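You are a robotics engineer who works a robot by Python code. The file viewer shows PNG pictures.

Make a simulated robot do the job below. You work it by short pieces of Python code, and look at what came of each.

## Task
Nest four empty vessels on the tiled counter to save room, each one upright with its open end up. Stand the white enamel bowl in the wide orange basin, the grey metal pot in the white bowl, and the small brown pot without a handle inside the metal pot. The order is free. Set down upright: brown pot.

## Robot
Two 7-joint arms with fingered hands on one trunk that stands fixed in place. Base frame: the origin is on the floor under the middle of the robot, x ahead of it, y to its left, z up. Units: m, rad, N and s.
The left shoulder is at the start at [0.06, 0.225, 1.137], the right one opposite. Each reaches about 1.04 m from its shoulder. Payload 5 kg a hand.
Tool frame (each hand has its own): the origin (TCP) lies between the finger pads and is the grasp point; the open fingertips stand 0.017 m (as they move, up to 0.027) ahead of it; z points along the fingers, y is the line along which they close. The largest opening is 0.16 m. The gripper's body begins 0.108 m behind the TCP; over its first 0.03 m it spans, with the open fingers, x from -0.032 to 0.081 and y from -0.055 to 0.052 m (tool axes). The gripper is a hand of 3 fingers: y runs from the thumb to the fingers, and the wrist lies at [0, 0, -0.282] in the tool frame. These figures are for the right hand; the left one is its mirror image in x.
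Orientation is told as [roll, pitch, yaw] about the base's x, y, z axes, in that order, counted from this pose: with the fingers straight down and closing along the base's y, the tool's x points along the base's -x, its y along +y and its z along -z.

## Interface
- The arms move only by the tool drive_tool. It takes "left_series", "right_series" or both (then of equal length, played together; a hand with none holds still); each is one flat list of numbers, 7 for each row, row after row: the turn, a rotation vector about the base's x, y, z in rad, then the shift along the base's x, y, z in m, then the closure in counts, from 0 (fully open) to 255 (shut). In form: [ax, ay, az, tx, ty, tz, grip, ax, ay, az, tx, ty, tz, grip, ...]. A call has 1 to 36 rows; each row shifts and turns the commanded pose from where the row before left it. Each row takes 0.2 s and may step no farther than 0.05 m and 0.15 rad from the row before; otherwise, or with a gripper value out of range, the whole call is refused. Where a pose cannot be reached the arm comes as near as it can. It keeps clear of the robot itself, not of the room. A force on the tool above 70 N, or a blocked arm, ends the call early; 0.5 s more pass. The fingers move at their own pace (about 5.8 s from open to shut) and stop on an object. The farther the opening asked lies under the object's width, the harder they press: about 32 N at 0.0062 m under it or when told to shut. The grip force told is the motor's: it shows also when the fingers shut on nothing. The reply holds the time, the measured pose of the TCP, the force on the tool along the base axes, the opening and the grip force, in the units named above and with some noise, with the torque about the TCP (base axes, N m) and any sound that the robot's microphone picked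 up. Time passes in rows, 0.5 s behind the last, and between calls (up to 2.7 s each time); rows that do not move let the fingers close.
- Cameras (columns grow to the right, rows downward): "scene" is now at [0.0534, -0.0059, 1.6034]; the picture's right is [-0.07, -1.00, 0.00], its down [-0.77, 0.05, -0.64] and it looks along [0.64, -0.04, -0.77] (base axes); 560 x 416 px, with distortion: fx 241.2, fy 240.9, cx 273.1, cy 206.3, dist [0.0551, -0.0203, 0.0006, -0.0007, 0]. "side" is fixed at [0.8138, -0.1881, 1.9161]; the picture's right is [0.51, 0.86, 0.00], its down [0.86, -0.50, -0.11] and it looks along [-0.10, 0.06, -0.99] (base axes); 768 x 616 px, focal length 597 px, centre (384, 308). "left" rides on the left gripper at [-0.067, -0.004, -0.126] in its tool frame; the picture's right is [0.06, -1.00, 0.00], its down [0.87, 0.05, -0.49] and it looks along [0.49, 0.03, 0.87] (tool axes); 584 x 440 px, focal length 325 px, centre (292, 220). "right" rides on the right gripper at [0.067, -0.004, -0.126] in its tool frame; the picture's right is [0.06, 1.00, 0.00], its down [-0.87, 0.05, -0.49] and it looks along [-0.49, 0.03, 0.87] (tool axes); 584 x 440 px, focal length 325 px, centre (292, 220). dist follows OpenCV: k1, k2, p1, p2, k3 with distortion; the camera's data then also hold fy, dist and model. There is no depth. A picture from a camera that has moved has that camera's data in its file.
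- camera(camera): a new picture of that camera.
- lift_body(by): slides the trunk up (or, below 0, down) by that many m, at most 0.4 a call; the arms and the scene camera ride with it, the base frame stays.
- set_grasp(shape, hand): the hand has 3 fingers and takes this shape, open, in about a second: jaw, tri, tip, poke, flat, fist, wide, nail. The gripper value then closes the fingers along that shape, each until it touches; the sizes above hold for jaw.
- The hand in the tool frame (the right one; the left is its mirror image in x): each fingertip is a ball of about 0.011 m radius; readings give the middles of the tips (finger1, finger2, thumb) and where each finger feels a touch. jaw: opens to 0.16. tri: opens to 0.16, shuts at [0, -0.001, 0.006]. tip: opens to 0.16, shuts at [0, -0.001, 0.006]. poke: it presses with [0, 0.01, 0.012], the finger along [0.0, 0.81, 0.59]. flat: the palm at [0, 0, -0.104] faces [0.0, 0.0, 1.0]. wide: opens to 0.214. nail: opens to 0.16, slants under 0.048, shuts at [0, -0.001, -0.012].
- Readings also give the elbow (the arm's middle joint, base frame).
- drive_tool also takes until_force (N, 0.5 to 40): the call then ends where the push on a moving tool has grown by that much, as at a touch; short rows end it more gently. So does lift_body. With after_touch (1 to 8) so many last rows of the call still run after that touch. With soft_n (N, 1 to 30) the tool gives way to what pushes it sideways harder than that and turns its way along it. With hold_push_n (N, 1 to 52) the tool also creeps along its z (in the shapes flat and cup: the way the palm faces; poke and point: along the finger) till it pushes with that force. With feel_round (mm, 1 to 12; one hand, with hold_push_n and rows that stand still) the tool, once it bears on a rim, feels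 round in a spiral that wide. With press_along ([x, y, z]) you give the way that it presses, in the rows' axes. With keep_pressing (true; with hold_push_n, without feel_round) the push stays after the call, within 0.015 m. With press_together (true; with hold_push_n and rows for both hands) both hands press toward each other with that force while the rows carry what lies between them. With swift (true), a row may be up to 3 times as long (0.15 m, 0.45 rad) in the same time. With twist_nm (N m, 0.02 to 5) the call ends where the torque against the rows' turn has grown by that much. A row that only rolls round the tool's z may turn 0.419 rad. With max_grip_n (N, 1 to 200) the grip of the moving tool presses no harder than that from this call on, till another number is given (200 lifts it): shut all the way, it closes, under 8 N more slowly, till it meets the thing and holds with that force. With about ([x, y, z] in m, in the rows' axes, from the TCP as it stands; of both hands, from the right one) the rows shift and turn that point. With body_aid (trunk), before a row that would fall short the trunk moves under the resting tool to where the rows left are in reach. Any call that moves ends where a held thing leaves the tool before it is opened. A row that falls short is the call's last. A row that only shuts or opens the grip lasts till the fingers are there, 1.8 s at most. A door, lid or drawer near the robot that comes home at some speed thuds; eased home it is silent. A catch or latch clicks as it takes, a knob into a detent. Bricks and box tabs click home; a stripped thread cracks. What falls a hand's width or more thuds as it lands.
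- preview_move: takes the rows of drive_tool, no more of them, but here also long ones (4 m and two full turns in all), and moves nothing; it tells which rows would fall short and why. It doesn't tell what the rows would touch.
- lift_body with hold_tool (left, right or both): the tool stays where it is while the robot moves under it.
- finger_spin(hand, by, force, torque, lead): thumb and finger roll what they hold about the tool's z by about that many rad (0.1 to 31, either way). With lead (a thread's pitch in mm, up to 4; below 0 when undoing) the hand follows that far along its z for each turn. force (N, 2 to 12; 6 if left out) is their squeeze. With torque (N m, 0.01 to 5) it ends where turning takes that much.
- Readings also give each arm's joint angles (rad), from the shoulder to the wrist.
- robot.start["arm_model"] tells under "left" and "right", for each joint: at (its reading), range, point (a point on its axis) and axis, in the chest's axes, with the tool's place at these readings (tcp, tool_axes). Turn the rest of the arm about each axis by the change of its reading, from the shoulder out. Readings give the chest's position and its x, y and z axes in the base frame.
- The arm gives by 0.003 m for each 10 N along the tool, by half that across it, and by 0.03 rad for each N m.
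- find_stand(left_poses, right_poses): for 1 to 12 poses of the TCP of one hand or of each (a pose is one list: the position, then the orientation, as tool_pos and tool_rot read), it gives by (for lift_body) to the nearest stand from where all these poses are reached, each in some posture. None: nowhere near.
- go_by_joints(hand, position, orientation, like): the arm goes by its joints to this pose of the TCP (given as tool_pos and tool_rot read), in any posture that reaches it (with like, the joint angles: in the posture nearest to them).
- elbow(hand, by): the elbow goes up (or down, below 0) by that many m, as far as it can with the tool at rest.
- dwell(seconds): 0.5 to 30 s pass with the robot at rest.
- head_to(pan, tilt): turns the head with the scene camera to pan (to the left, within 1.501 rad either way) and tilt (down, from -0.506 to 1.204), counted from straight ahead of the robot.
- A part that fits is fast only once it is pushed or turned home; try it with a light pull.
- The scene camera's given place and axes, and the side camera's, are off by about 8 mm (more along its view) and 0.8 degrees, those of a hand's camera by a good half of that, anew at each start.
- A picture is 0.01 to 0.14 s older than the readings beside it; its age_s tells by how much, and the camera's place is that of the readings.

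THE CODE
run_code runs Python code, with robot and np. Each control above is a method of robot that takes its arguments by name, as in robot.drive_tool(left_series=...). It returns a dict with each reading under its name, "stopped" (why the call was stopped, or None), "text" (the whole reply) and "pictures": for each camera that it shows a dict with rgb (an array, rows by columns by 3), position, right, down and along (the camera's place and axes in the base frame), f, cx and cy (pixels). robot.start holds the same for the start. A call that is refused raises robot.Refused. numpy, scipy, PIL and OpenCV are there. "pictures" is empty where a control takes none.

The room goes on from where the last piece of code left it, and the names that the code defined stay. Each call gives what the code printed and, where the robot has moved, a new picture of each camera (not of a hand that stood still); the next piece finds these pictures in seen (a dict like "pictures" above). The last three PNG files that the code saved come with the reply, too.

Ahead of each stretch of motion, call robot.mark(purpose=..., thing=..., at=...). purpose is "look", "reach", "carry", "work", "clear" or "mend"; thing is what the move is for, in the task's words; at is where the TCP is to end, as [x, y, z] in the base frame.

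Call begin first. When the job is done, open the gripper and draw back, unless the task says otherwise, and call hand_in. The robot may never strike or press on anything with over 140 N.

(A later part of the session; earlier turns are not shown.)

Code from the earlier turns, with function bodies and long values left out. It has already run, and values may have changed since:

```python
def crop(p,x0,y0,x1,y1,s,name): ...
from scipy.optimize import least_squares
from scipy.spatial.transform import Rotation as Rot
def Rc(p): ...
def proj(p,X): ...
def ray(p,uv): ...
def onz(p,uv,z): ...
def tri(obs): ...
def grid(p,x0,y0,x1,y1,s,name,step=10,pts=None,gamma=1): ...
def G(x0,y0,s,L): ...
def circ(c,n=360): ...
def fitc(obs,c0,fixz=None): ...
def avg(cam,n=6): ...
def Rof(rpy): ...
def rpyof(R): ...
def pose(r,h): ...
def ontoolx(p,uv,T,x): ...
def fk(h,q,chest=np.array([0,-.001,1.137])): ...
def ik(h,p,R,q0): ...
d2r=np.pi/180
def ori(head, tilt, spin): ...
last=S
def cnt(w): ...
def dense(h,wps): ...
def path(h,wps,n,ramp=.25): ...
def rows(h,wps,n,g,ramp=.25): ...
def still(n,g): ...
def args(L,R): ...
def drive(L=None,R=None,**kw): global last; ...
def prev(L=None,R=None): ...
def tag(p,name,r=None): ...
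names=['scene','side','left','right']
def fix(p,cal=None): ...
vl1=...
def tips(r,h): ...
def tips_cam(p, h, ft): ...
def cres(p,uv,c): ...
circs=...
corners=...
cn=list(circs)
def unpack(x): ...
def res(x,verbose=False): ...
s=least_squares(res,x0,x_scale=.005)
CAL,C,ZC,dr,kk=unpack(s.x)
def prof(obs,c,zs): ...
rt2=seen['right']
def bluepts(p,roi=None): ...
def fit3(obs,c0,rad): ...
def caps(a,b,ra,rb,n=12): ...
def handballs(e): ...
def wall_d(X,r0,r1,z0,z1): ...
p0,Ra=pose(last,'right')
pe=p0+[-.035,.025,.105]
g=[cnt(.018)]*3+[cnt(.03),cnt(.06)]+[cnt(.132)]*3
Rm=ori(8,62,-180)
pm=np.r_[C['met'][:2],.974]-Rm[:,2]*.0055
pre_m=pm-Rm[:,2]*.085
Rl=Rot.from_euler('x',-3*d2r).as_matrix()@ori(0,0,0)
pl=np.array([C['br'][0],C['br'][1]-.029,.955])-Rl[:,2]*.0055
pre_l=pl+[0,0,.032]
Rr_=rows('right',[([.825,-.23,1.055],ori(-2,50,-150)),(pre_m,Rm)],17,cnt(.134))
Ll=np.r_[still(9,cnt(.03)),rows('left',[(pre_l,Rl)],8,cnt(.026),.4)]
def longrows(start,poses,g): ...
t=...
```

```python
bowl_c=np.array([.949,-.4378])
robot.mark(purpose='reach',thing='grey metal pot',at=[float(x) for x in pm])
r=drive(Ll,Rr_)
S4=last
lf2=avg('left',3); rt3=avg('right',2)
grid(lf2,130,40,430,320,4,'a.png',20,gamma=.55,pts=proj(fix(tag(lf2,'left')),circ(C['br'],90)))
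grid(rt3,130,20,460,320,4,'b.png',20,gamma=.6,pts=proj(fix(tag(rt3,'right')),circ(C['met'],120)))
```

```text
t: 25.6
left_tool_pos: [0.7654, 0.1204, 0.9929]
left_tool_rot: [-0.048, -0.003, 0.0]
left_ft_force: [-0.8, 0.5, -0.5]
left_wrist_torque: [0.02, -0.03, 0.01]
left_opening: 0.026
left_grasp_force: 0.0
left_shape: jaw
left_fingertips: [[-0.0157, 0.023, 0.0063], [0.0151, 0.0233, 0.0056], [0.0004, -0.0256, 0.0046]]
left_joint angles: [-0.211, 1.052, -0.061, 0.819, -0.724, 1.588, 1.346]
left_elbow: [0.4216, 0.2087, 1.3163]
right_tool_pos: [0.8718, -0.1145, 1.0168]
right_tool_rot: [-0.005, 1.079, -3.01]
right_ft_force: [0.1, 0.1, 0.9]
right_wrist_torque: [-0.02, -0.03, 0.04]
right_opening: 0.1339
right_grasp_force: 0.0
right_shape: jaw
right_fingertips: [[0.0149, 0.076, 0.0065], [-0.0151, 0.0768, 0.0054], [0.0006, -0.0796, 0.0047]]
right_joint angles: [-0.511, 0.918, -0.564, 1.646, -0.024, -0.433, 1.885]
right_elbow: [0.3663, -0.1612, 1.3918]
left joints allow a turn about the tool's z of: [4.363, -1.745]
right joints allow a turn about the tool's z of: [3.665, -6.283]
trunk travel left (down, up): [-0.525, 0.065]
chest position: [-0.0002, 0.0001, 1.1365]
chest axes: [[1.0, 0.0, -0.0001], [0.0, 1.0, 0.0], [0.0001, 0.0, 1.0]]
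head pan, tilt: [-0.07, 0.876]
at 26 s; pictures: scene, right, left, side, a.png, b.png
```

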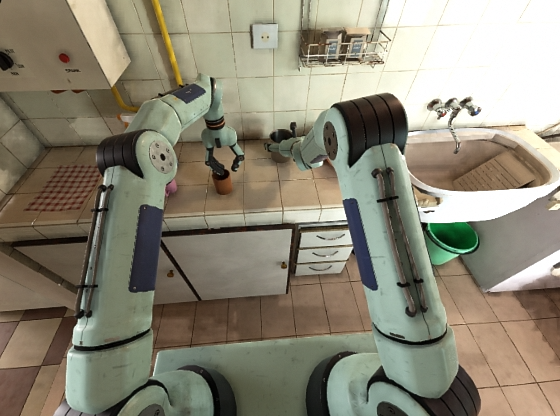

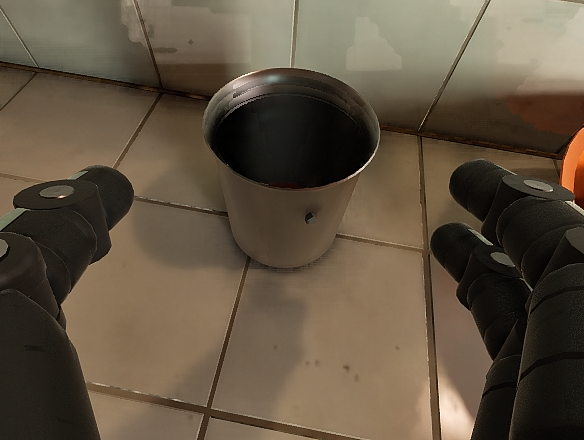

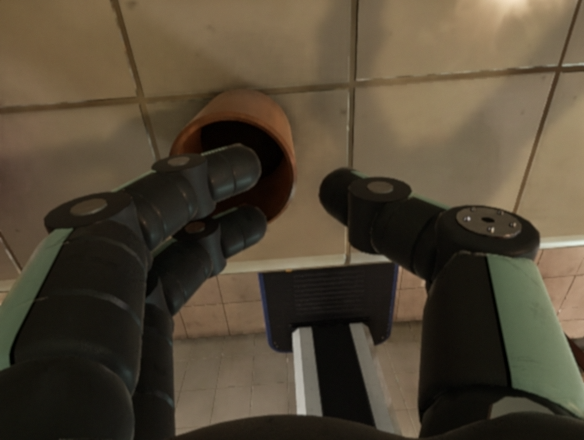

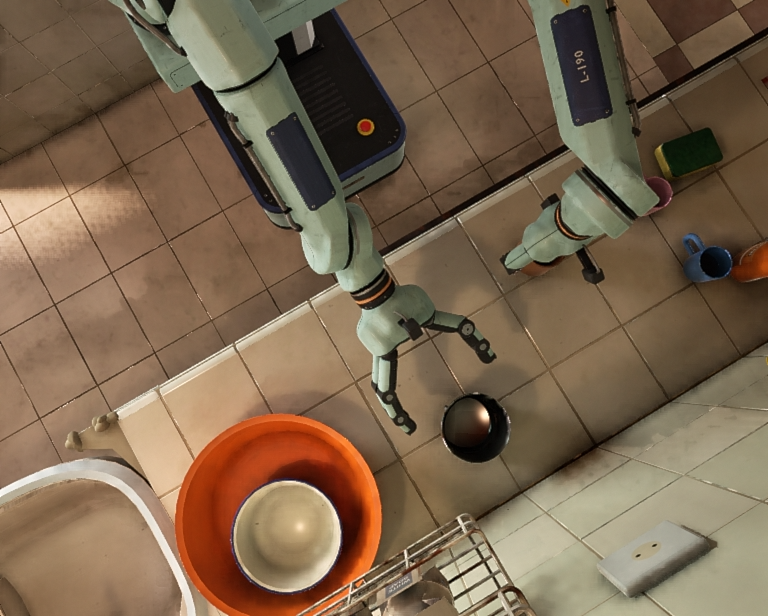

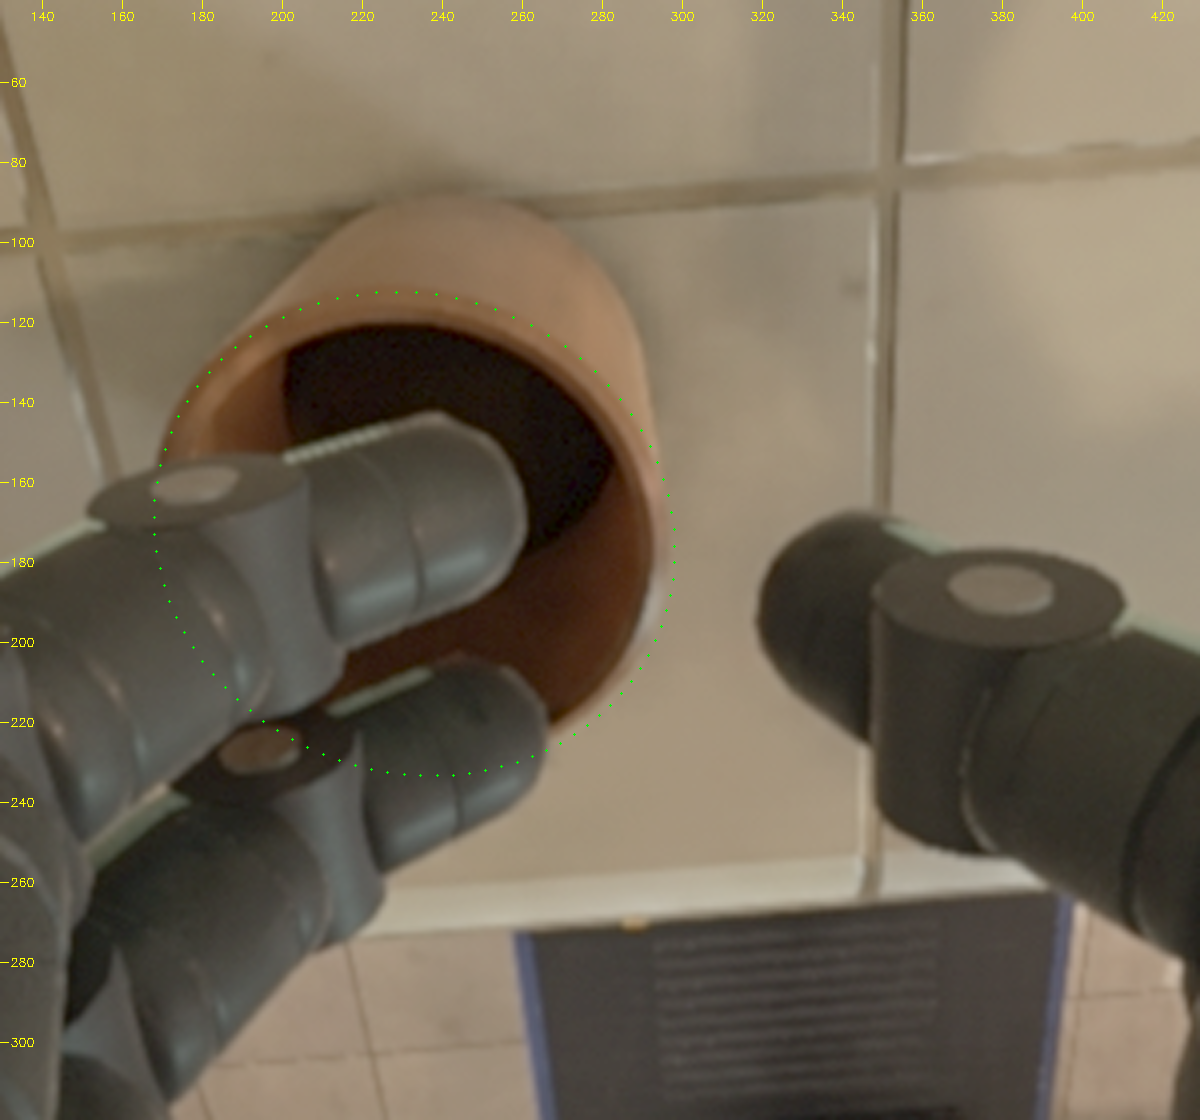

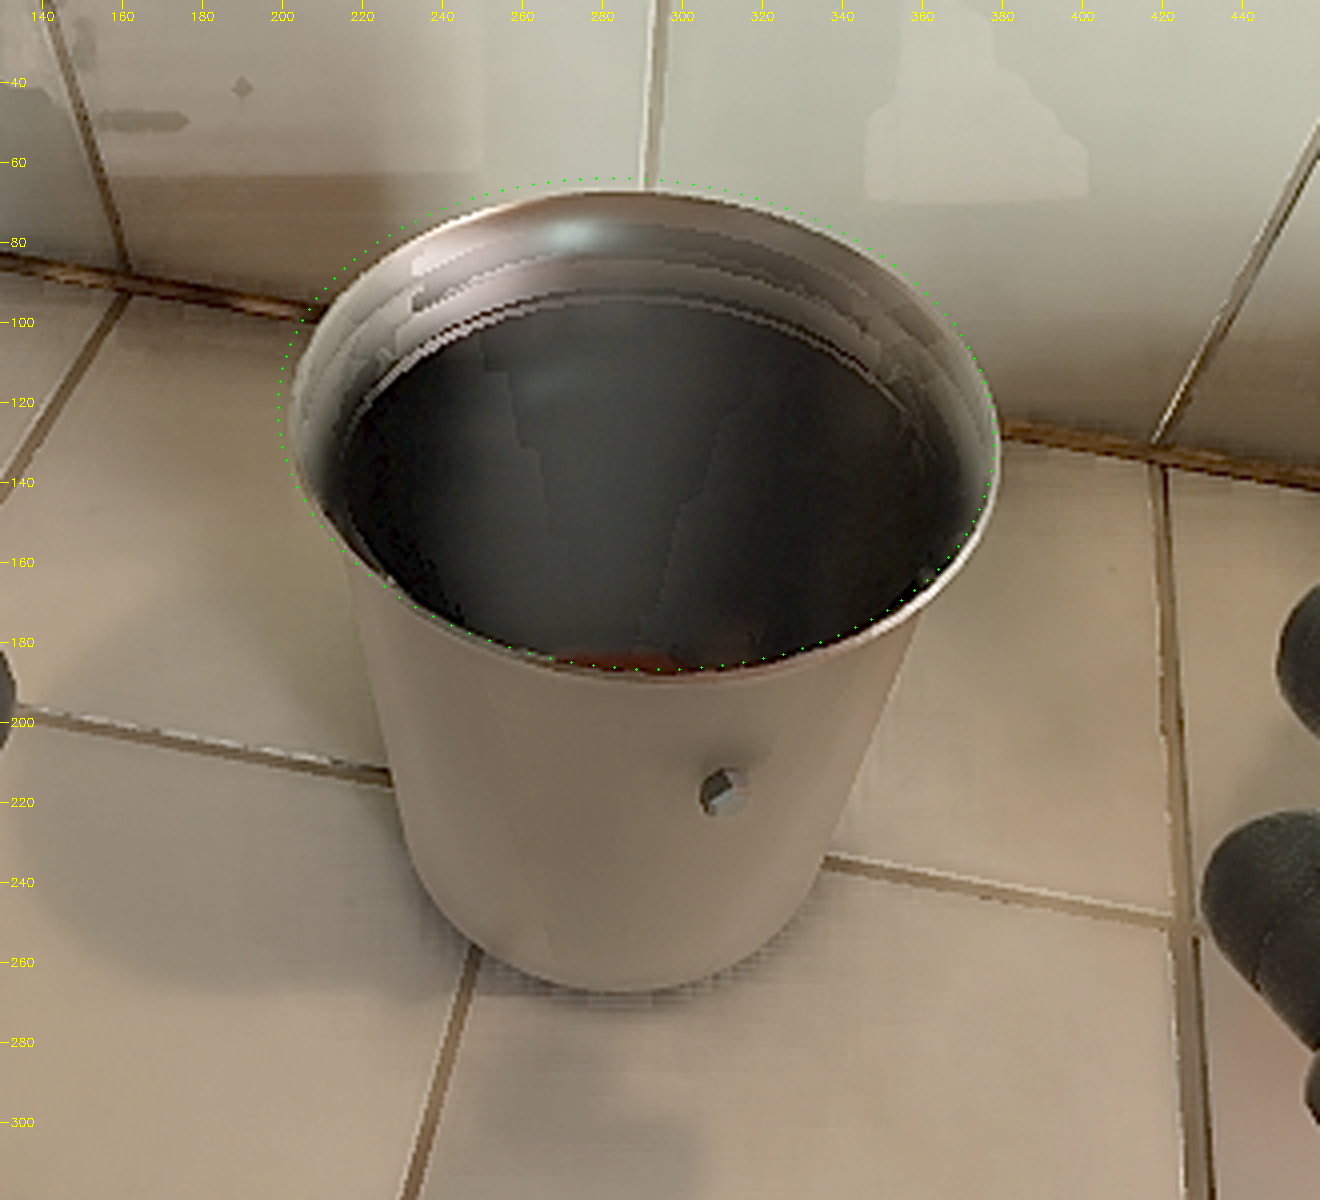

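```python
vl2,vr3=tag(lf2,'left'),tag(rt3,'right')
circs['met'].append((vr3,G(130,20,4,[(287,420),(310,335),(380,258),(490,207),(620,189),(750,203),(870,258),(965,350),(1001,450),(975,552),(880,640),(760,678),(650,686),(520,660),(400,600),(320,520)])))
circs['br'].append((vl2,G(130,40,4,[(162,450),(195,385),(250,338),(400,296),(530,326),(620,400),(670,530),(655,630),(605,700),(560,735)])))
circs['bowl'].append((tag(rt2,'right'),bluepts(rt2,(250,0,584,400))[::60][:0].tolist() or [(286,240),(300,163),(350,82),(420,16),(310,317),(370,341),(560,220)]))
corners['L3r1'].append((vr3,(208,411))); corners['L3r1'].pop()
corners['L4r1'].append((vr3,(207.5,411))); corners['L3r2'].append((vr3,G(130,20,4,[(1183,926)])[0]))
s=least_squares(res,s.x,x_scale=.005,loss='soft_l1')
CAL,C,ZC,dr,kk=unpack(s.x)
for n in names: print(n,CAL[n].round(4))
for n in cn: print(n,C[n].round(4))
print(ZC, np.abs(s.fun).max())
print(fitc([(fix(p),uv) for p,uv in circs['br'][-2:]],C['br']))
print(fitc([(fix(p),uv) for p,uv in circs['met'][-1:]],C['met'],C['met'][2]))
print('dark disc',fitc([(fix(vl2),G(130,40,4,[(284,370),(286,420),(295,445),(610,470),(575,520),(535,548)])),(fix(vl1),G(30,40,3,[(780,305),(815,355),(870,373),(930,357),(980,310),(1000,250)]))],[.766,.148,.89,.03]))
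print('inner rim',fitc([(fix(vl2),G(130,40,4,[(212,420),(290,347),(400,325),(510,350),(600,425),(652,545),(625,650),(560,718)]))],C['br'],C['br'][2]))
L=np.r_[np.linspace((345,565),(405,850),60),np.linspace((918,620),(818,860),60)]
print(prof([(vr3,G(130,20,4,L[:60])),(vr3,G(130,20,4,L[60:]))],C['met'],np.arange(.895,.995,.015)))
```

```text
scene [-0.0002 -0.0022  0.0019  0.0017  0.0004 -0.0073]
side [-0.0004 -0.002   0.0013  0.0004 -0.0036  0.0006]
left [ 0.001   0.0049 -0.0048  0.001  -0.0021  0.0019]
right [ 0.0001  0.0002  0.0071 -0.0011 -0.0033  0.0086]
bowl [ 0.7117 -0.0225  0.9537  0.0851]
met [ 0.9504 -0.1044  0.9963  0.0525]
bas [ 0.9174 -0.4325  0.9759  0.1569]
br [0.7657 0.1484 0.9615 0.0341]
0.8798091080316529 2.751294094659202
(array([0.76613503, 0.14843805, 0.96316155, 0.03379696]), np.float64(0.659437460231869))
(array([ 0.95027287, -0.10460906,  0.99626707,  0.05256783]), np.float64(0.6343055205327753))
dark disc (array([0.76690328, 0.14881121, 0.89616842, 0.0297344 ]), np.float64(0.5747500229724819))
inner rim (array([0.76498131, 0.14849549, 0.96154552, 0.03092996]), np.float64(0.46352385165766724))
[[0.895  0.0477 0.0454]
 [0.91   0.0478 0.046 ]
 [0.925  0.0479 0.0465]
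 [0.94   0.048  0.047 ]
 [0.955  0.0481 0.0475]
 [0.97   0.0482 0.048 ]
 [0.985  0.0497 0.0501]]
at 26 s; pictures: none, as the robot has not moved
```

```python
pm=np.array([.9505,-.1045,.9725])-Rm[:,2]*.0055+Rm[:,1]*.001
pl=np.array([.7657,.1194,.9545])-Rl[:,2]*.0055
robot.mark(purpose='reach',thing='grey metal pot and small brown pot',at=[float(x) for x in pm])
Rr_=np.r_[rows('right',[(pm,Rm)],8,np.linspace(cnt(.133),cnt(.118),8),.4),still(3,255)]
Ll=np.r_[rows('left',[(pl,Rl)],8,cnt(.026),.4),still(3,255)]
r=drive(Ll,Rr_)
```

```text
t: 30.4
left_tool_pos: [0.7672, 0.1192, 0.9591]
left_tool_rot: [-0.052, -0.001, 0.0]
left_ft_force: [0.2, 0.3, 0.2]
left_mean force: [-0.1, 0.4, -0.12]
left_wrist_torque: [0.05, -0.03, -0.01]
left_opening: 0.0063
left_grasp_force: 31.4
left_shape: jaw
left_fingertips: [[-0.0153, 0.0146, 0.006], [0.0148, 0.0139, 0.0068], [0.0004, -0.0107, 0.0044]]
left_touch: [[-0.021, 0.0091, 0.0067], [0.0203, 0.0089, 0.0063], [0.0003, -0.0024, 0.004]]
left_joint angles: [-0.178, 1.075, -0.017, 0.86, -0.73, 1.506, 1.398]
left_elbow: [0.4246, 0.2172, 1.3058]
right_tool_pos: [0.9464, -0.1065, 0.9728]
right_tool_rot: [0.003, 1.077, -3.002]
right_ft_force: [0.1, 0.6, -0.6]
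right_mean force: [-0.21, 0.12, 0.21]
right_wrist_torque: [0.02, -0.02, -0.02]
right_opening: 0.0863
right_grasp_force: 31.8
right_shape: jaw
right_fingertips: [[0.0145, 0.0518, 0.0057], [-0.0152, 0.051, 0.0066], [-0.0001, -0.0593, 0.0054]]
right_touch: [[0.0149, 0.0449, 0.0053], [-0.0147, 0.0428, 0.0062], [0.0, -0.0495, 0.0034]]
right_joint angles: [-0.379, 1.105, -0.482, 1.316, -0.077, -0.3, 1.862]
right_elbow: [0.4166, -0.1611, 1.3191]
left joints allow a turn about the tool's z of: [4.538, -2.793]
right joints allow a turn about the tool's z of: [3.84, -6.283]
trunk travel left (down, up): [-0.525, 0.065]
chest position: [-0.0001, 0.0002, 1.137]
chest axes: [[1.0, 0.0, -0.0003], [0.0, 1.0, -0.0001], [0.0003, 0.0001, 1.0]]
head pan, tilt: [-0.07, 0.876]
at 30 s; pictures: scene, right, left, side
```

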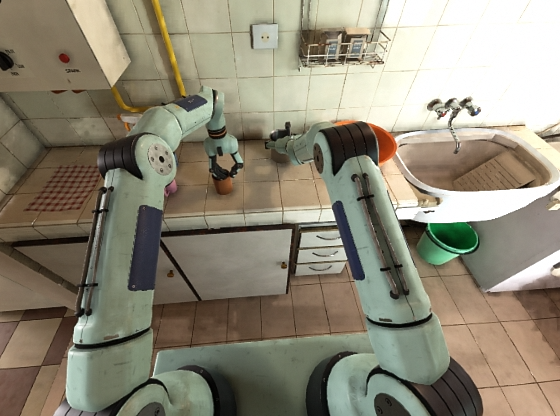

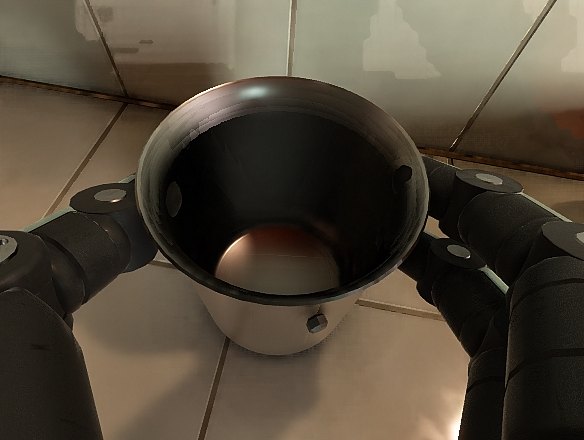

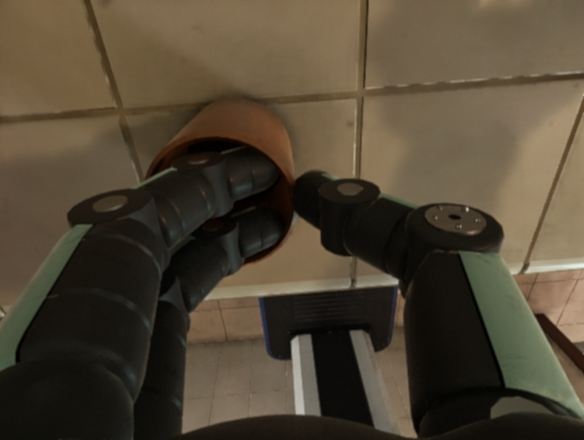

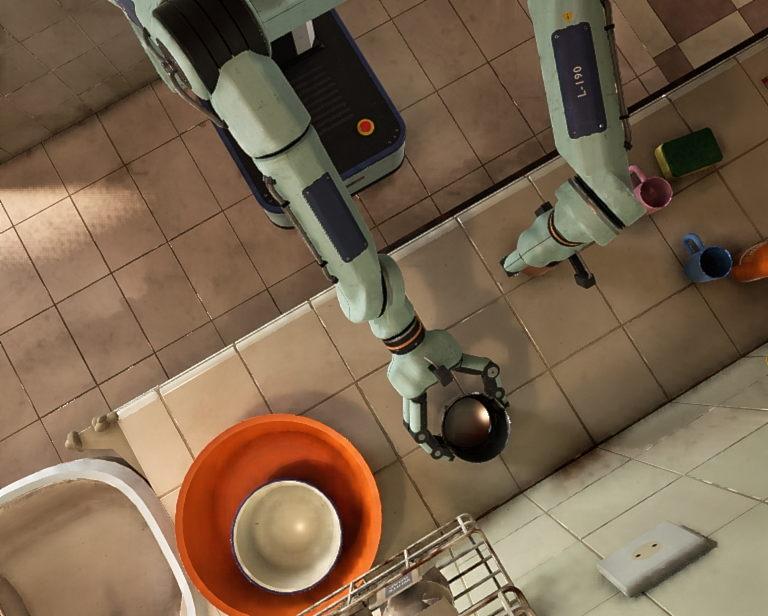

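```python
S5=last; rt4=tag(avg('right',2),'right'); lf3=tag(avg('left',2),'left')
TR=pose(S5,'right'); TLh=pose(S5,'left')
def totool(T,X): return (np.array(X)-T[0])@T[1]
def cyl(c,r0,r1,z0,z1):
    a=np.linspace(0,2*np.pi,30,endpoint=False)
    return np.concatenate([np.c_[c[0]+r*np.cos(a),c[1]+r*np.sin(a),np.full(30,z)] for r,z in zip(np.linspace(r0,r1,8),np.linspace(z0,z1,8))])
met_t=totool(TR,[.9503,-.1045,.997]); met_n=np.array([0,0,1.])@TR[1]
br_t=totool(TLh,[.7665,.1484,.963]); br_n=np.array([0,0,1.])@TLh[1]
def body(sx):
    B=[caps(np.array([0,-.027,z]),np.array([0,.027,z]),.032,.032,5) for z in(-.125,-.14)]
    B+=[caps(np.array([0,0,-.16]),np.array([0,0,-.21]),.036,.036,4),caps(np.array([0,0,-.24]),np.array([0,0,-.30]),.055,.06,4),np.array([[sx*.07,-.004,-.126,.019],[sx*.045,-.004,-.126,.01],[-sx*.034,0,-.115,.011],[-sx*.034,0,-.135,.011]])]
    return np.concatenate(B)
z4=lambda X:np.c_[X,np.zeros(len(X))]
HR=np.r_[handballs(.045),body(1)]; HL=np.r_[handballs(.002),body(-1)]
MP=z4(totool(TR,cyl([.9503,-.1045],.046,.052,.88,.997))); BP=z4(totool(TLh,cyl([.7665,.1484],.034,.034,.88,.963)))
from scipy.spatial.distance import cdist
def gap(A,Ta,B,Tb): return (cdist(Ta[0]+A[:,:3]@Ta[1].T,Tb[0]+B[:,:3]@Tb[1].T)-A[:,3:]-B[:,3]).min()
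def play(h,rw):
    p,R=pose(last,h); out=[]
    for x in rw: p=p+x[3:6]; R=Rot.from_rotvec(x[:3]).as_matrix()@R; out.append((p,R))
    return out
hd=10; f_=np.array([np.cos(hd*d2r),np.sin(hd*d2r),0]); l_=np.array([-f_[1],f_[0],0])
rollf=lambda a:Rot.from_rotvec(f_*a*d2r).as_matrix()
Rh=rollf(5)@ori(hd,62,-180); rim=np.array([.725,.005,1.012]); ph=rim-Rh@met_t
Rl2=rollf(-4)@ori(hd,0,0); pl2=rim+[0,0,.083+.017]+.006*l_-Rl2@br_t
Rr_=np.r_[rows('right',[(TR[0]+[-.015,0,.016],Rm),([.80,-.06,.992],ori(9,62,-180)),(ph,Rh)],14,255),still(3,255)]
Ll=rows('left',[(TLh[0]+[-.002,0,.04],TLh[1]),([.745,.085,1.103],rollf(-3)@ori(5,0,0)),(pl2,Rl2)],17,255)
for a,b in zip(play('left',Ll),play('right',Rr_)): print(a[0].round(3),b[0].round(3),[round(gap(A,a,B,b),3) for A,B in[(HL,HR),(BP,HR),(BP,MP)]])
Rl3=rollf(-11)@ori(hd,0,0); pl3=rim+rollf(5)@(-.017*l_+[0,0,-.018])
print('final gap',gap(HL,(pl3,Rl3),HR,(ph,Rh)))
prev(np.r_[Ll,longrows((pl2,Rl2),[(pl3,Rl3)],255)],np.r_[Rr_,still(1,255)])
```

```text
[0.767 0.119 0.963] [ 0.943 -0.106  0.977] [np.float64(0.128), np.float64(0.175), np.float64(0.227)]
[0.767 0.119 0.972] [ 0.933 -0.106  0.988] [np.float64(0.123), np.float64(0.17), np.float64(0.221)]
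[0.766 0.119 0.987] [ 0.917 -0.105  0.99 ] [np.float64(0.113), np.float64(0.159), np.float64(0.211)]
[0.765 0.119 1.004] [ 0.895 -0.101  0.991] [np.float64(0.101), np.float64(0.145), np.float64(0.196)]
[0.762 0.117 1.025] [ 0.873 -0.093  0.991] [np.float64(0.091), np.float64(0.128), np.float64(0.178)]
[0.759 0.113 1.047] [ 0.85  -0.084  0.992] [np.float64(0.086), np.float64(0.11), np.float64(0.158)]
[0.755 0.107 1.068] [ 0.827 -0.073  0.992] [np.float64(0.081), np.float64(0.09), np.float64(0.136)]
[0.751 0.1   1.086] [ 0.806 -0.063  0.992] [np.float64(0.076), np.float64(0.071), np.float64(0.113)]
[0.748 0.092 1.099] [ 0.786 -0.052  0.992] [np.float64(0.074), np.float64(0.053), np.float64(0.091)]
[0.744 0.083 1.103] [ 0.768 -0.039  0.991] [np.float64(0.071), np.float64(0.036), np.float64(0.067)]
[0.741 0.071 1.105] [ 0.75  -0.024  0.99 ] [np.float64(0.07), np.float64(0.02), np.float64(0.04)]
[0.739 0.056 1.106] [ 0.735 -0.01   0.989] [np.float64(0.069), np.float64(0.012), np.float64(0.014)]
[0.736 0.037 1.107] [0.725 0.001 0.988] [np.float64(0.066), np.float64(0.01), np.float64(0.012)]
[0.733 0.017 1.108] [0.721 0.005 0.988] [np.float64(0.054), np.float64(0.013), np.float64(0.013)]
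[ 7.310e-01 -1.000e-03  1.109e+00] [0.721 0.005 0.988] [np.float64(0.045), np.float64(0.017), np.float64(0.012)]
[ 0.73  -0.013  1.109] [0.721 0.005 0.988] [np.float64(0.04), np.float64(0.022), np.float64(0.015)]
[ 0.73  -0.018  1.109] [0.721 0.005 0.988] [np.float64(0.039), np.float64(0.025), np.float64(0.018)]
final gap 0.003340479851055603
every row is in reach
left fingertips at the last pose, as now bent (base frame): [[0.738, 0.005, 0.985], [0.709, -0.001, 0.985], [0.728, -0.022, 0.992]]
right fingertips at the last pose, as now bent (base frame): [[0.742, -0.045, 0.995], [0.727, -0.044, 0.969], [0.714, 0.064, 0.992]]
at 30 s; pictures: scene, side
```

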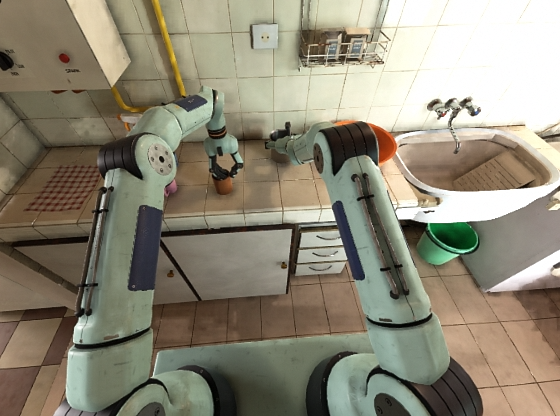

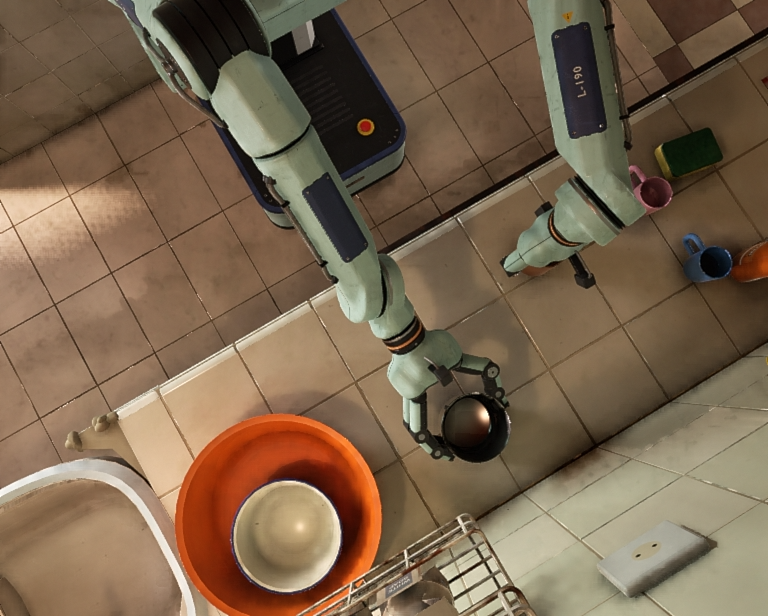

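```python
rim=np.array([.725,.005,1.010]); ph=rim-Rh@met_t
pl2=rim+[0,0,.083+.02]+.006*l_-Rl2@br_t
Rr_=np.r_[rows('right',[(TR[0]+[-.015,0,.016],Rm),([.80,-.06,.990],ori(9,62,-180)),(ph,Rh)],14,255),still(4,255)]
Ll=rows('left',[(TLh[0]+[-.002,0,.04],TLh[1]),([.742,.085,1.113],rollf(-3)@ori(5,0,0)),(pl2,Rl2)],18,255)
print(np.min([[gap(A,a,B,b) for A,B in[(HL,HR),(BP,HR),(BP,MP)]] for a,b in zip(play('left',Ll),play('right',Rr_))],0))
t=robot.preview_move(**args(Ll,Rr_))['text']; print(t)
if t.startswith('every row'):
    robot.mark(purpose='carry',thing='small brown pot into the grey metal pot',at=[float(x) for x in pl3])
    r=drive(Ll,Rr_)
```

```text
[0.03861098 0.01685891 0.01619751]
every row is in reach
left fingertips at the last pose, as now bent (base frame): [[0.74, -0.001, 1.104], [0.711, -0.008, 1.104], [0.73, -0.029, 1.108]]
right fingertips at the last pose, as now bent (base frame): [[0.742, -0.045, 0.993], [0.727, -0.044, 0.967], [0.714, 0.064, 0.99]]
t: 35.0
left_tool_pos: [0.7294, -0.0179, 1.1108]
left_tool_rot: [-0.075, 0.003, 0.171]
left_ft_force: [0.5, 0.1, -5.4]
left_wrist_torque: [-0.07, -0.03, -0.02]
left_opening: 0.0068
left_grasp_force: 32.3
left_shape: jaw
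left_fingertips: [[-0.0153, 0.0146, 0.006], [0.0155, 0.0159, 0.0057], [-0.0005, -0.01, 0.0031]]
left_touch: [[-0.0211, 0.009, 0.0055], [0.0204, 0.0104, 0.0054], [-0.0005, -0.0021, 0.0042]]
left_joint angles: [-0.447, 1.075, -0.101, 0.59, -0.787, 1.918, 1.522]
left_elbow: [0.3988, 0.1276, 1.3378]
right_tool_pos: [0.7201, 0.0055, 0.987]
right_tool_rot: [-0.172, 1.077, -3.117]
right_ft_force: [-0.8, 0.8, -0.5]
right_wrist_torque: [0.01, -0.02, 0.01]
right_opening: 0.0862
right_grasp_force: 32.0
right_shape: jaw
right_fingertips: [[0.0145, 0.0518, 0.0057], [-0.0152, 0.051, 0.0066], [-0.0001, -0.0593, 0.0054]]
right_touch: [[0.0146, 0.0444, 0.0064], [-0.0164, 0.0434, 0.0065], [-0.0003, -0.0497, 0.0039]]
right_joint angles: [-0.838, 0.908, -0.588, 2.077, 0.365, -0.78, 1.943]
right_elbow: [0.3022, -0.0808, 1.4272]
left joints allow a turn about the tool's z of: [4.538, -1.571]
right joints allow a turn about the tool's z of: [2.967, -1.745]
trunk travel left (down, up): [-0.525, 0.065]
chest position: [0.0008, -0.0003, 1.1362]
chest axes: [[1.0, 0.0, -0.0004], [0.0, 1.0, 0.0], [0.0004, 0.0, 1.0]]
head pan, tilt: [-0.07, 0.876]
at 35 s; pictures: scene, right, left, side
```

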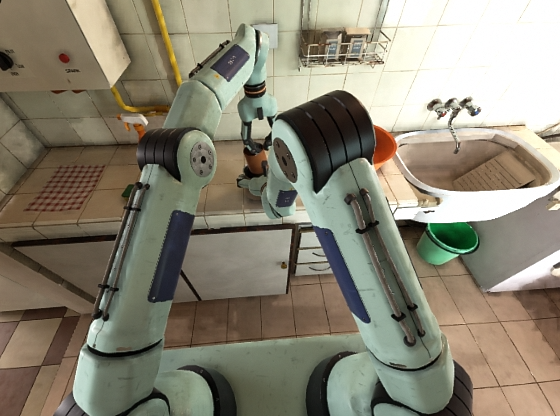

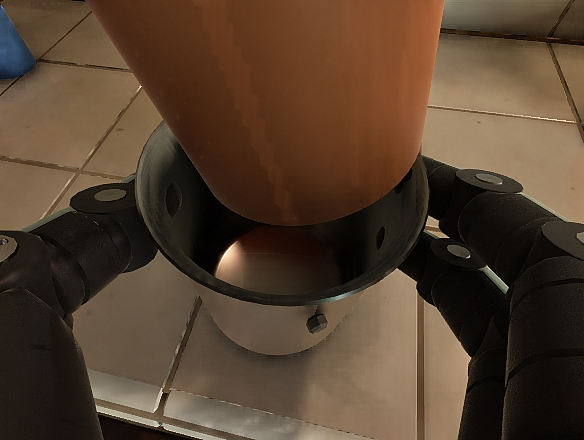

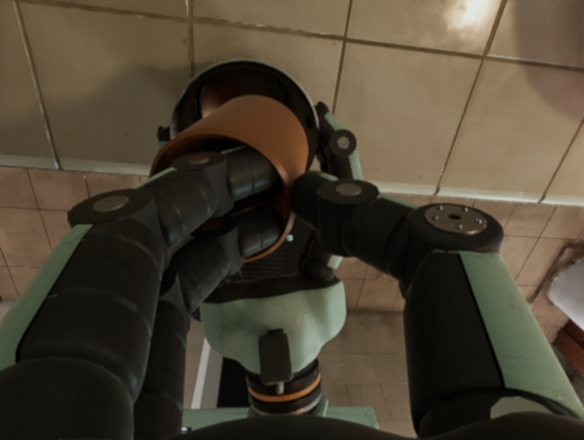

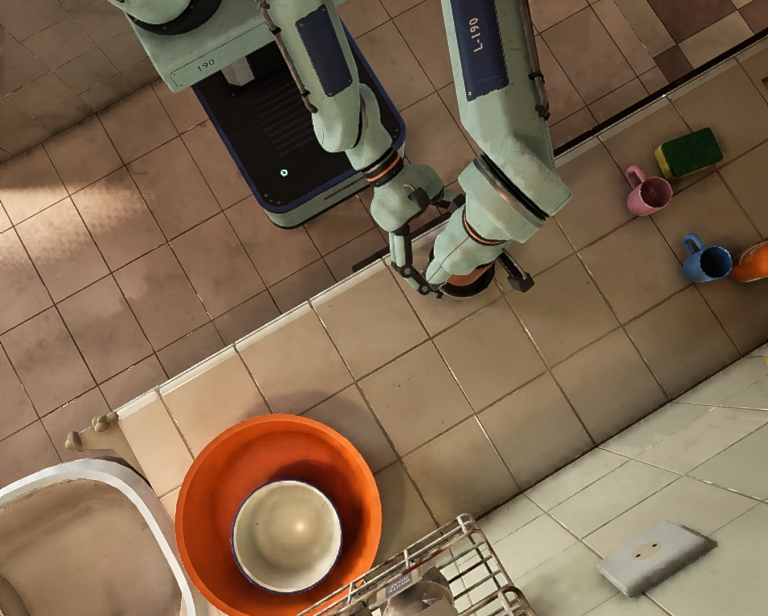

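```python
S6=last; rt5=tag(avg('right',3),'right'); lf4=tag(avg('left',3),'left')
TR6=pose(S6,'right'); TL6=pose(S6,'left')
def circ3(c,n,r,k=90):
    n=np.array(n)/np.linalg.norm(n); a=np.cross(n,[1,0,0]); a/=np.linalg.norm(a); b=np.cross(n,a); t=np.linspace(0,2*np.pi,k,endpoint=False)[:,None]
    return c+r*(np.cos(t)*a+np.sin(t)*b)
mc,mn=TR6[0]+TR6[1]@met_t,TR6[1]@met_n; bc,bn=TL6[0]+TL6[1]@br_t,TL6[1]@br_n
X=np.r_[circ3(mc,mn,.0525),circ3(bc,bn,.034),circ3(bc-.08*bn,bn,.033)]
grid(rt5,60,0,520,380,3,'a.png',20,gamma=.6,pts=proj(fix(rt5),np.r_[X,circ3(mc-.114*mn,mn,.044)]))
grid(lf4,120,40,380,300,5,'b.png',20,gamma=.5,pts=proj(fix(lf4),X))
grid(avg('scene',5),220,85,310,215,9,'c.png',10,gamma=.7)
```

```text
at 35 s; pictures: a.png, b.png, c.png
```

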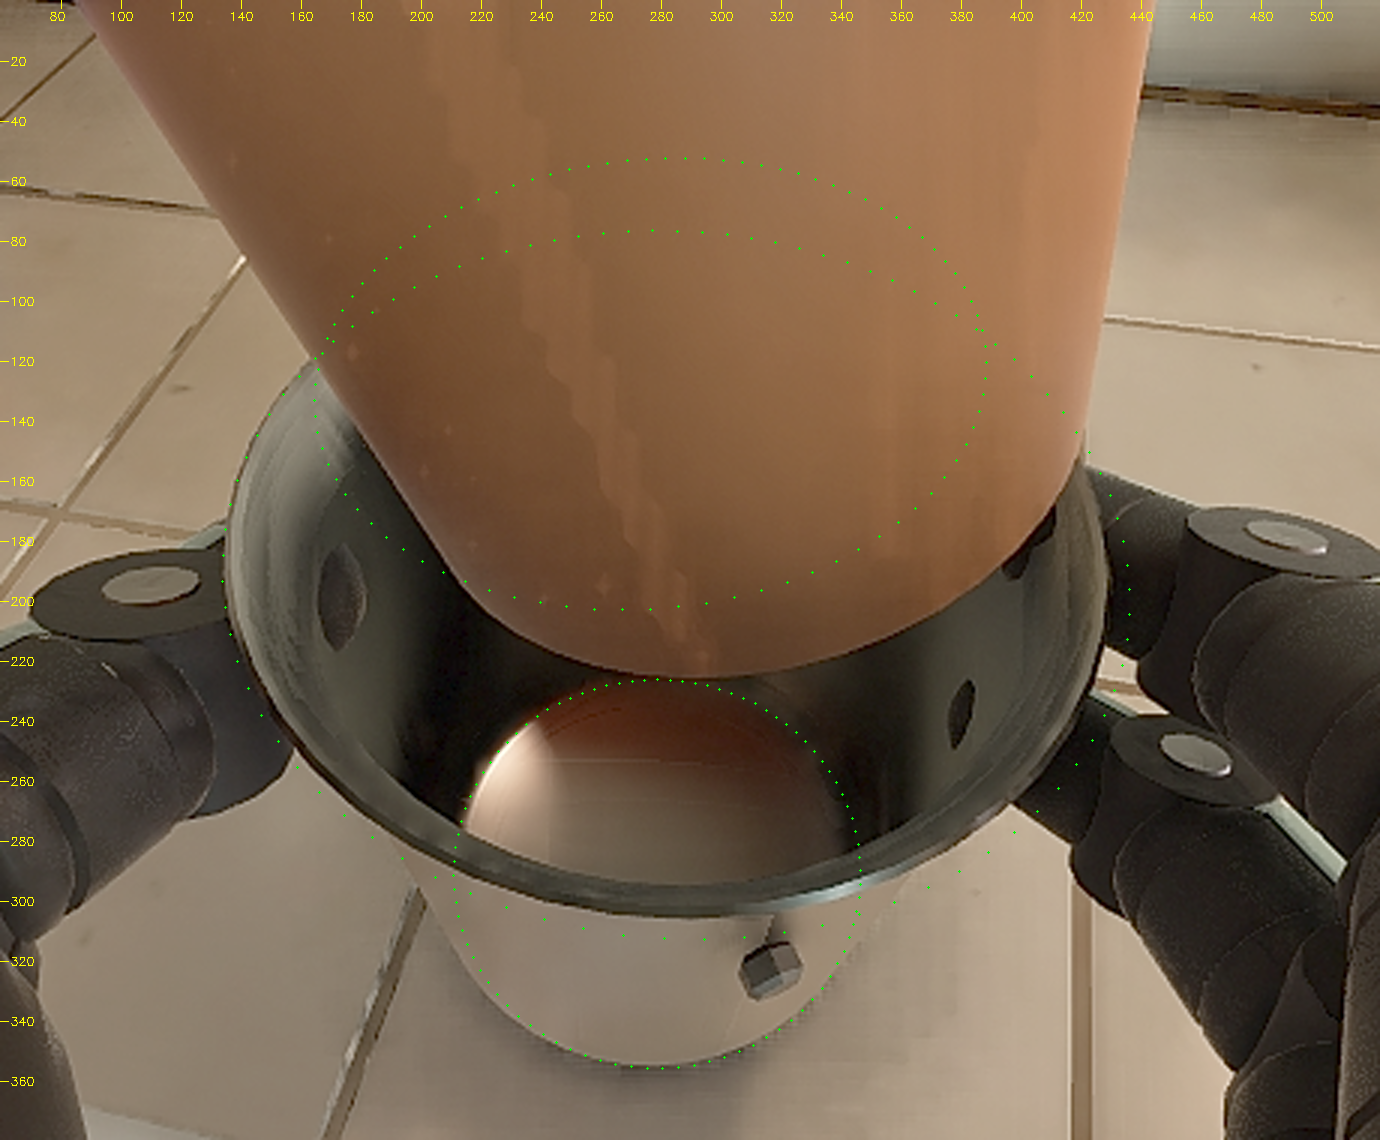

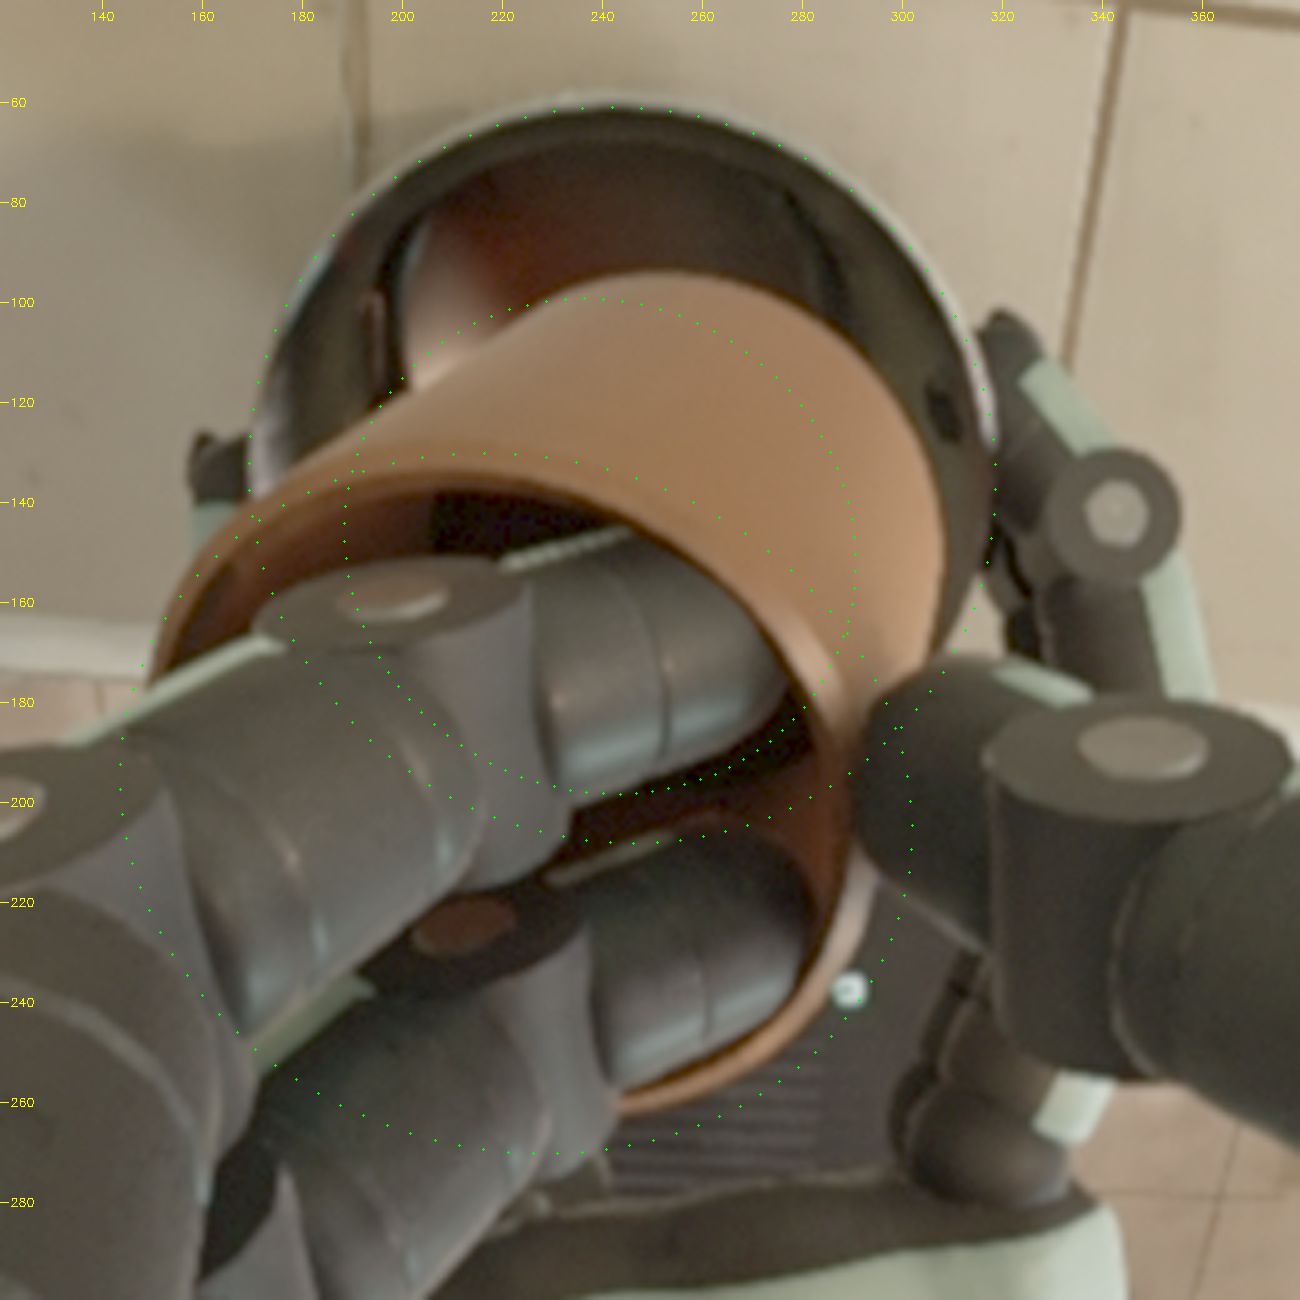

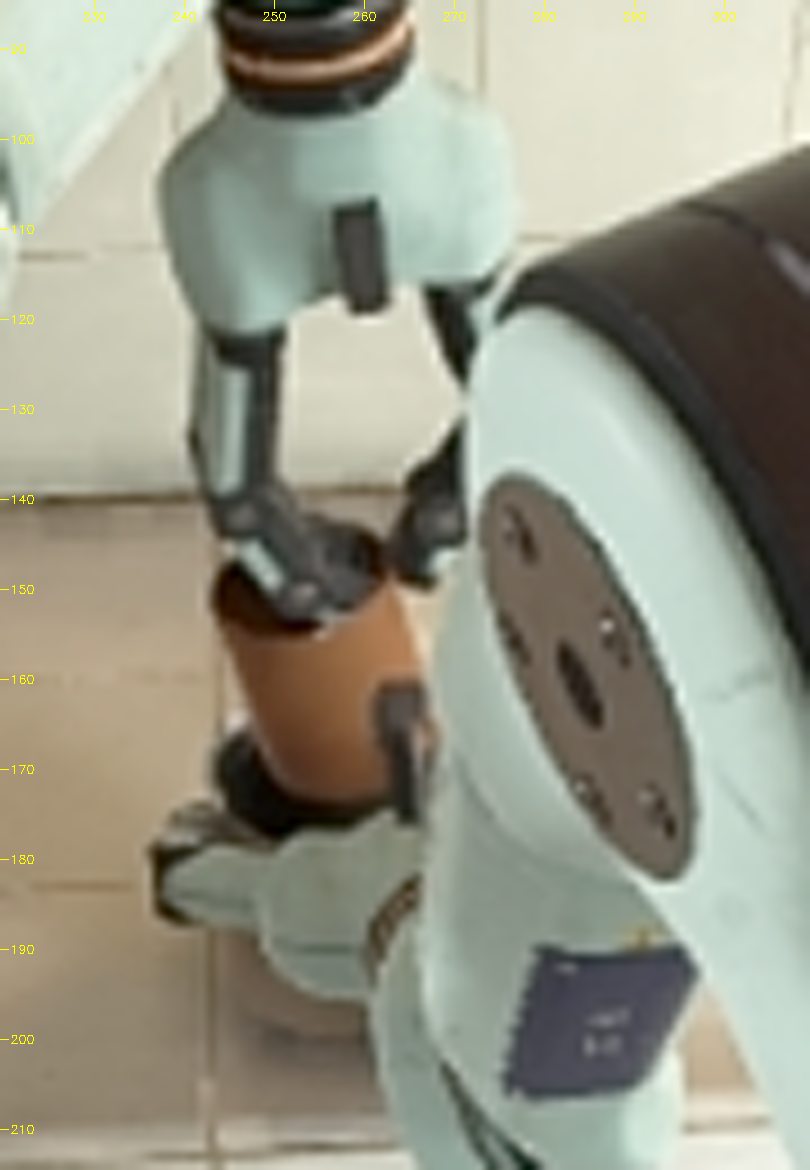

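```python
fr,fl=fix(rt5),fix(lf4)
mfit=fit3([(fr,G(60,0,3,[(305,362),(250,440),(223,560),(245,680),(320,780),(430,855),(560,902),(700,918),(850,897),(980,832),(1070,735),(1110,600),(1095,490)])),(fl,G(120,40,5,[(248,450),(275,335),(350,215),(470,125),(610,92),(760,130),(890,228),(970,340),(1000,440)]))],mc,.0525); print(mfit,mc.round(4),mn.round(3))
def cr(p,uv,c,n,rad):
    uv=np.array(uv); d=ray(p,uv); t=((c-p['position'])@n)/(d@n); X=p['position']+d*t[:,None]-c; return (np.linalg.norm(X,axis=1)-rad)*np.abs(d@n)**.5
def sil(p,uv,c,n,rad):
    d=ray(p,uv); w=np.cross(d,n); w/=np.linalg.norm(w,axis=1)[:,None]; return np.abs(w@(c-p['position']))-rad
def fb(x):
    c=x[:3]; n=np.r_[x[3:5],1]; n/=np.linalg.norm(n)
    return np.r_[sil(fr,G(60,0,3,[(75,3),(218,215),(312,358),(400,492),(1155,3),(1142,90),(1105,320),(1087,425)]),c,n,x[6]),
     cr(fr,G(60,0,3,[(480,602),(540,645),(620,671),(710,678),(810,664),(910,628),(1000,562),(1055,500)]),c-x[5]*n,n,x[7]),
     cr(fl,G(120,40,5,[(165,665),(230,570),(330,510),(460,490),(600,515),(720,580),(800,680),(838,800),(828,920),(770,1025),(690,1078),(620,1098)]),c,n,.0308),
     cr(fl,G(120,40,5,[(580,287),(670,270),(780,293),(880,372),(935,480),(945,570)]),c-x[5]*n,n,x[7]),
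     sil(fl,G(120,40,5,[(420,385),(300,468)]),c,n,x[6])]*1000
sb=least_squares(fb,np.r_[bc,0,.1,.08,.034,.033],x_scale=.01); print(sb.x.round(4),np.sqrt(np.mean(sb.fun**2)),bc.round(4))
bc2=sb.x[:3]; bn2=np.r_[sb.x[3:5],1]; bn2/=np.linalg.norm(bn2); mc2=mfit[0][:3]; mn2=np.r_[mfit[0][3:],1]; mn2/=np.linalg.norm(mn2)
print('brown in tool',totool(TL6,bc2).round(4),np.degrees(bn2@TL6[1]).round(1),'tilt f,l',np.degrees([bn2@f_,bn2@l_]).round(1),'metal',np.degrees([mn2@f_,mn2@l_]).round(1))
for x in (-.0125,-.0145): print(ontoolx(fl,[(348,189),(455,215.5)],TL6,x).round(4))
for x in (-.0255,-.0275): print(ontoolx(fl,[(198,158.5),(112,202)],TL6,x).round(4))
print('right f1 DIP disc',totool(TR6,tri([(fr,G(60,0,3,[(1287,537)])[0]),(fl,G(120,40,5,[(1116,514)])[0])])[0]).round(4))
```

```text
(array([ 0.7256,  0.0067,  1.0104,  0.0439, -0.0912]), array([ 2.5, -5.2]), np.float64(1.36)) [0.7241 0.0057 1.0113] [ 0.008 -0.082  0.997]
[ 0.723   0.0136  1.1096 -0.021   0.1648  0.0805  0.0345  0.036 ] 0.5211325338906547 [0.7237 0.0108 1.114 ]
brown in tool [ 0.001   0.0321 -0.0012] [ -0.2   5.1 -57.1] tilt f,l [0.4 9.4] metal [ 1.6 -5.6]
[[-0.0125 -0.0223 -0.0211]
 [-0.0125 -0.0513 -0.0449]]
[[-0.0145 -0.0216 -0.0255]
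 [-0.0145 -0.0495 -0.0483]]
[[-0.0255  0.033  -0.0151]
 [-0.0255  0.0486 -0.0499]]
[[-0.0275  0.031  -0.0213]
 [-0.0275  0.0458 -0.0542]]
right f1 DIP disc [ 0.0264  0.0669 -0.0155]
at 35 s; pictures: none, as the robot has not moved
```

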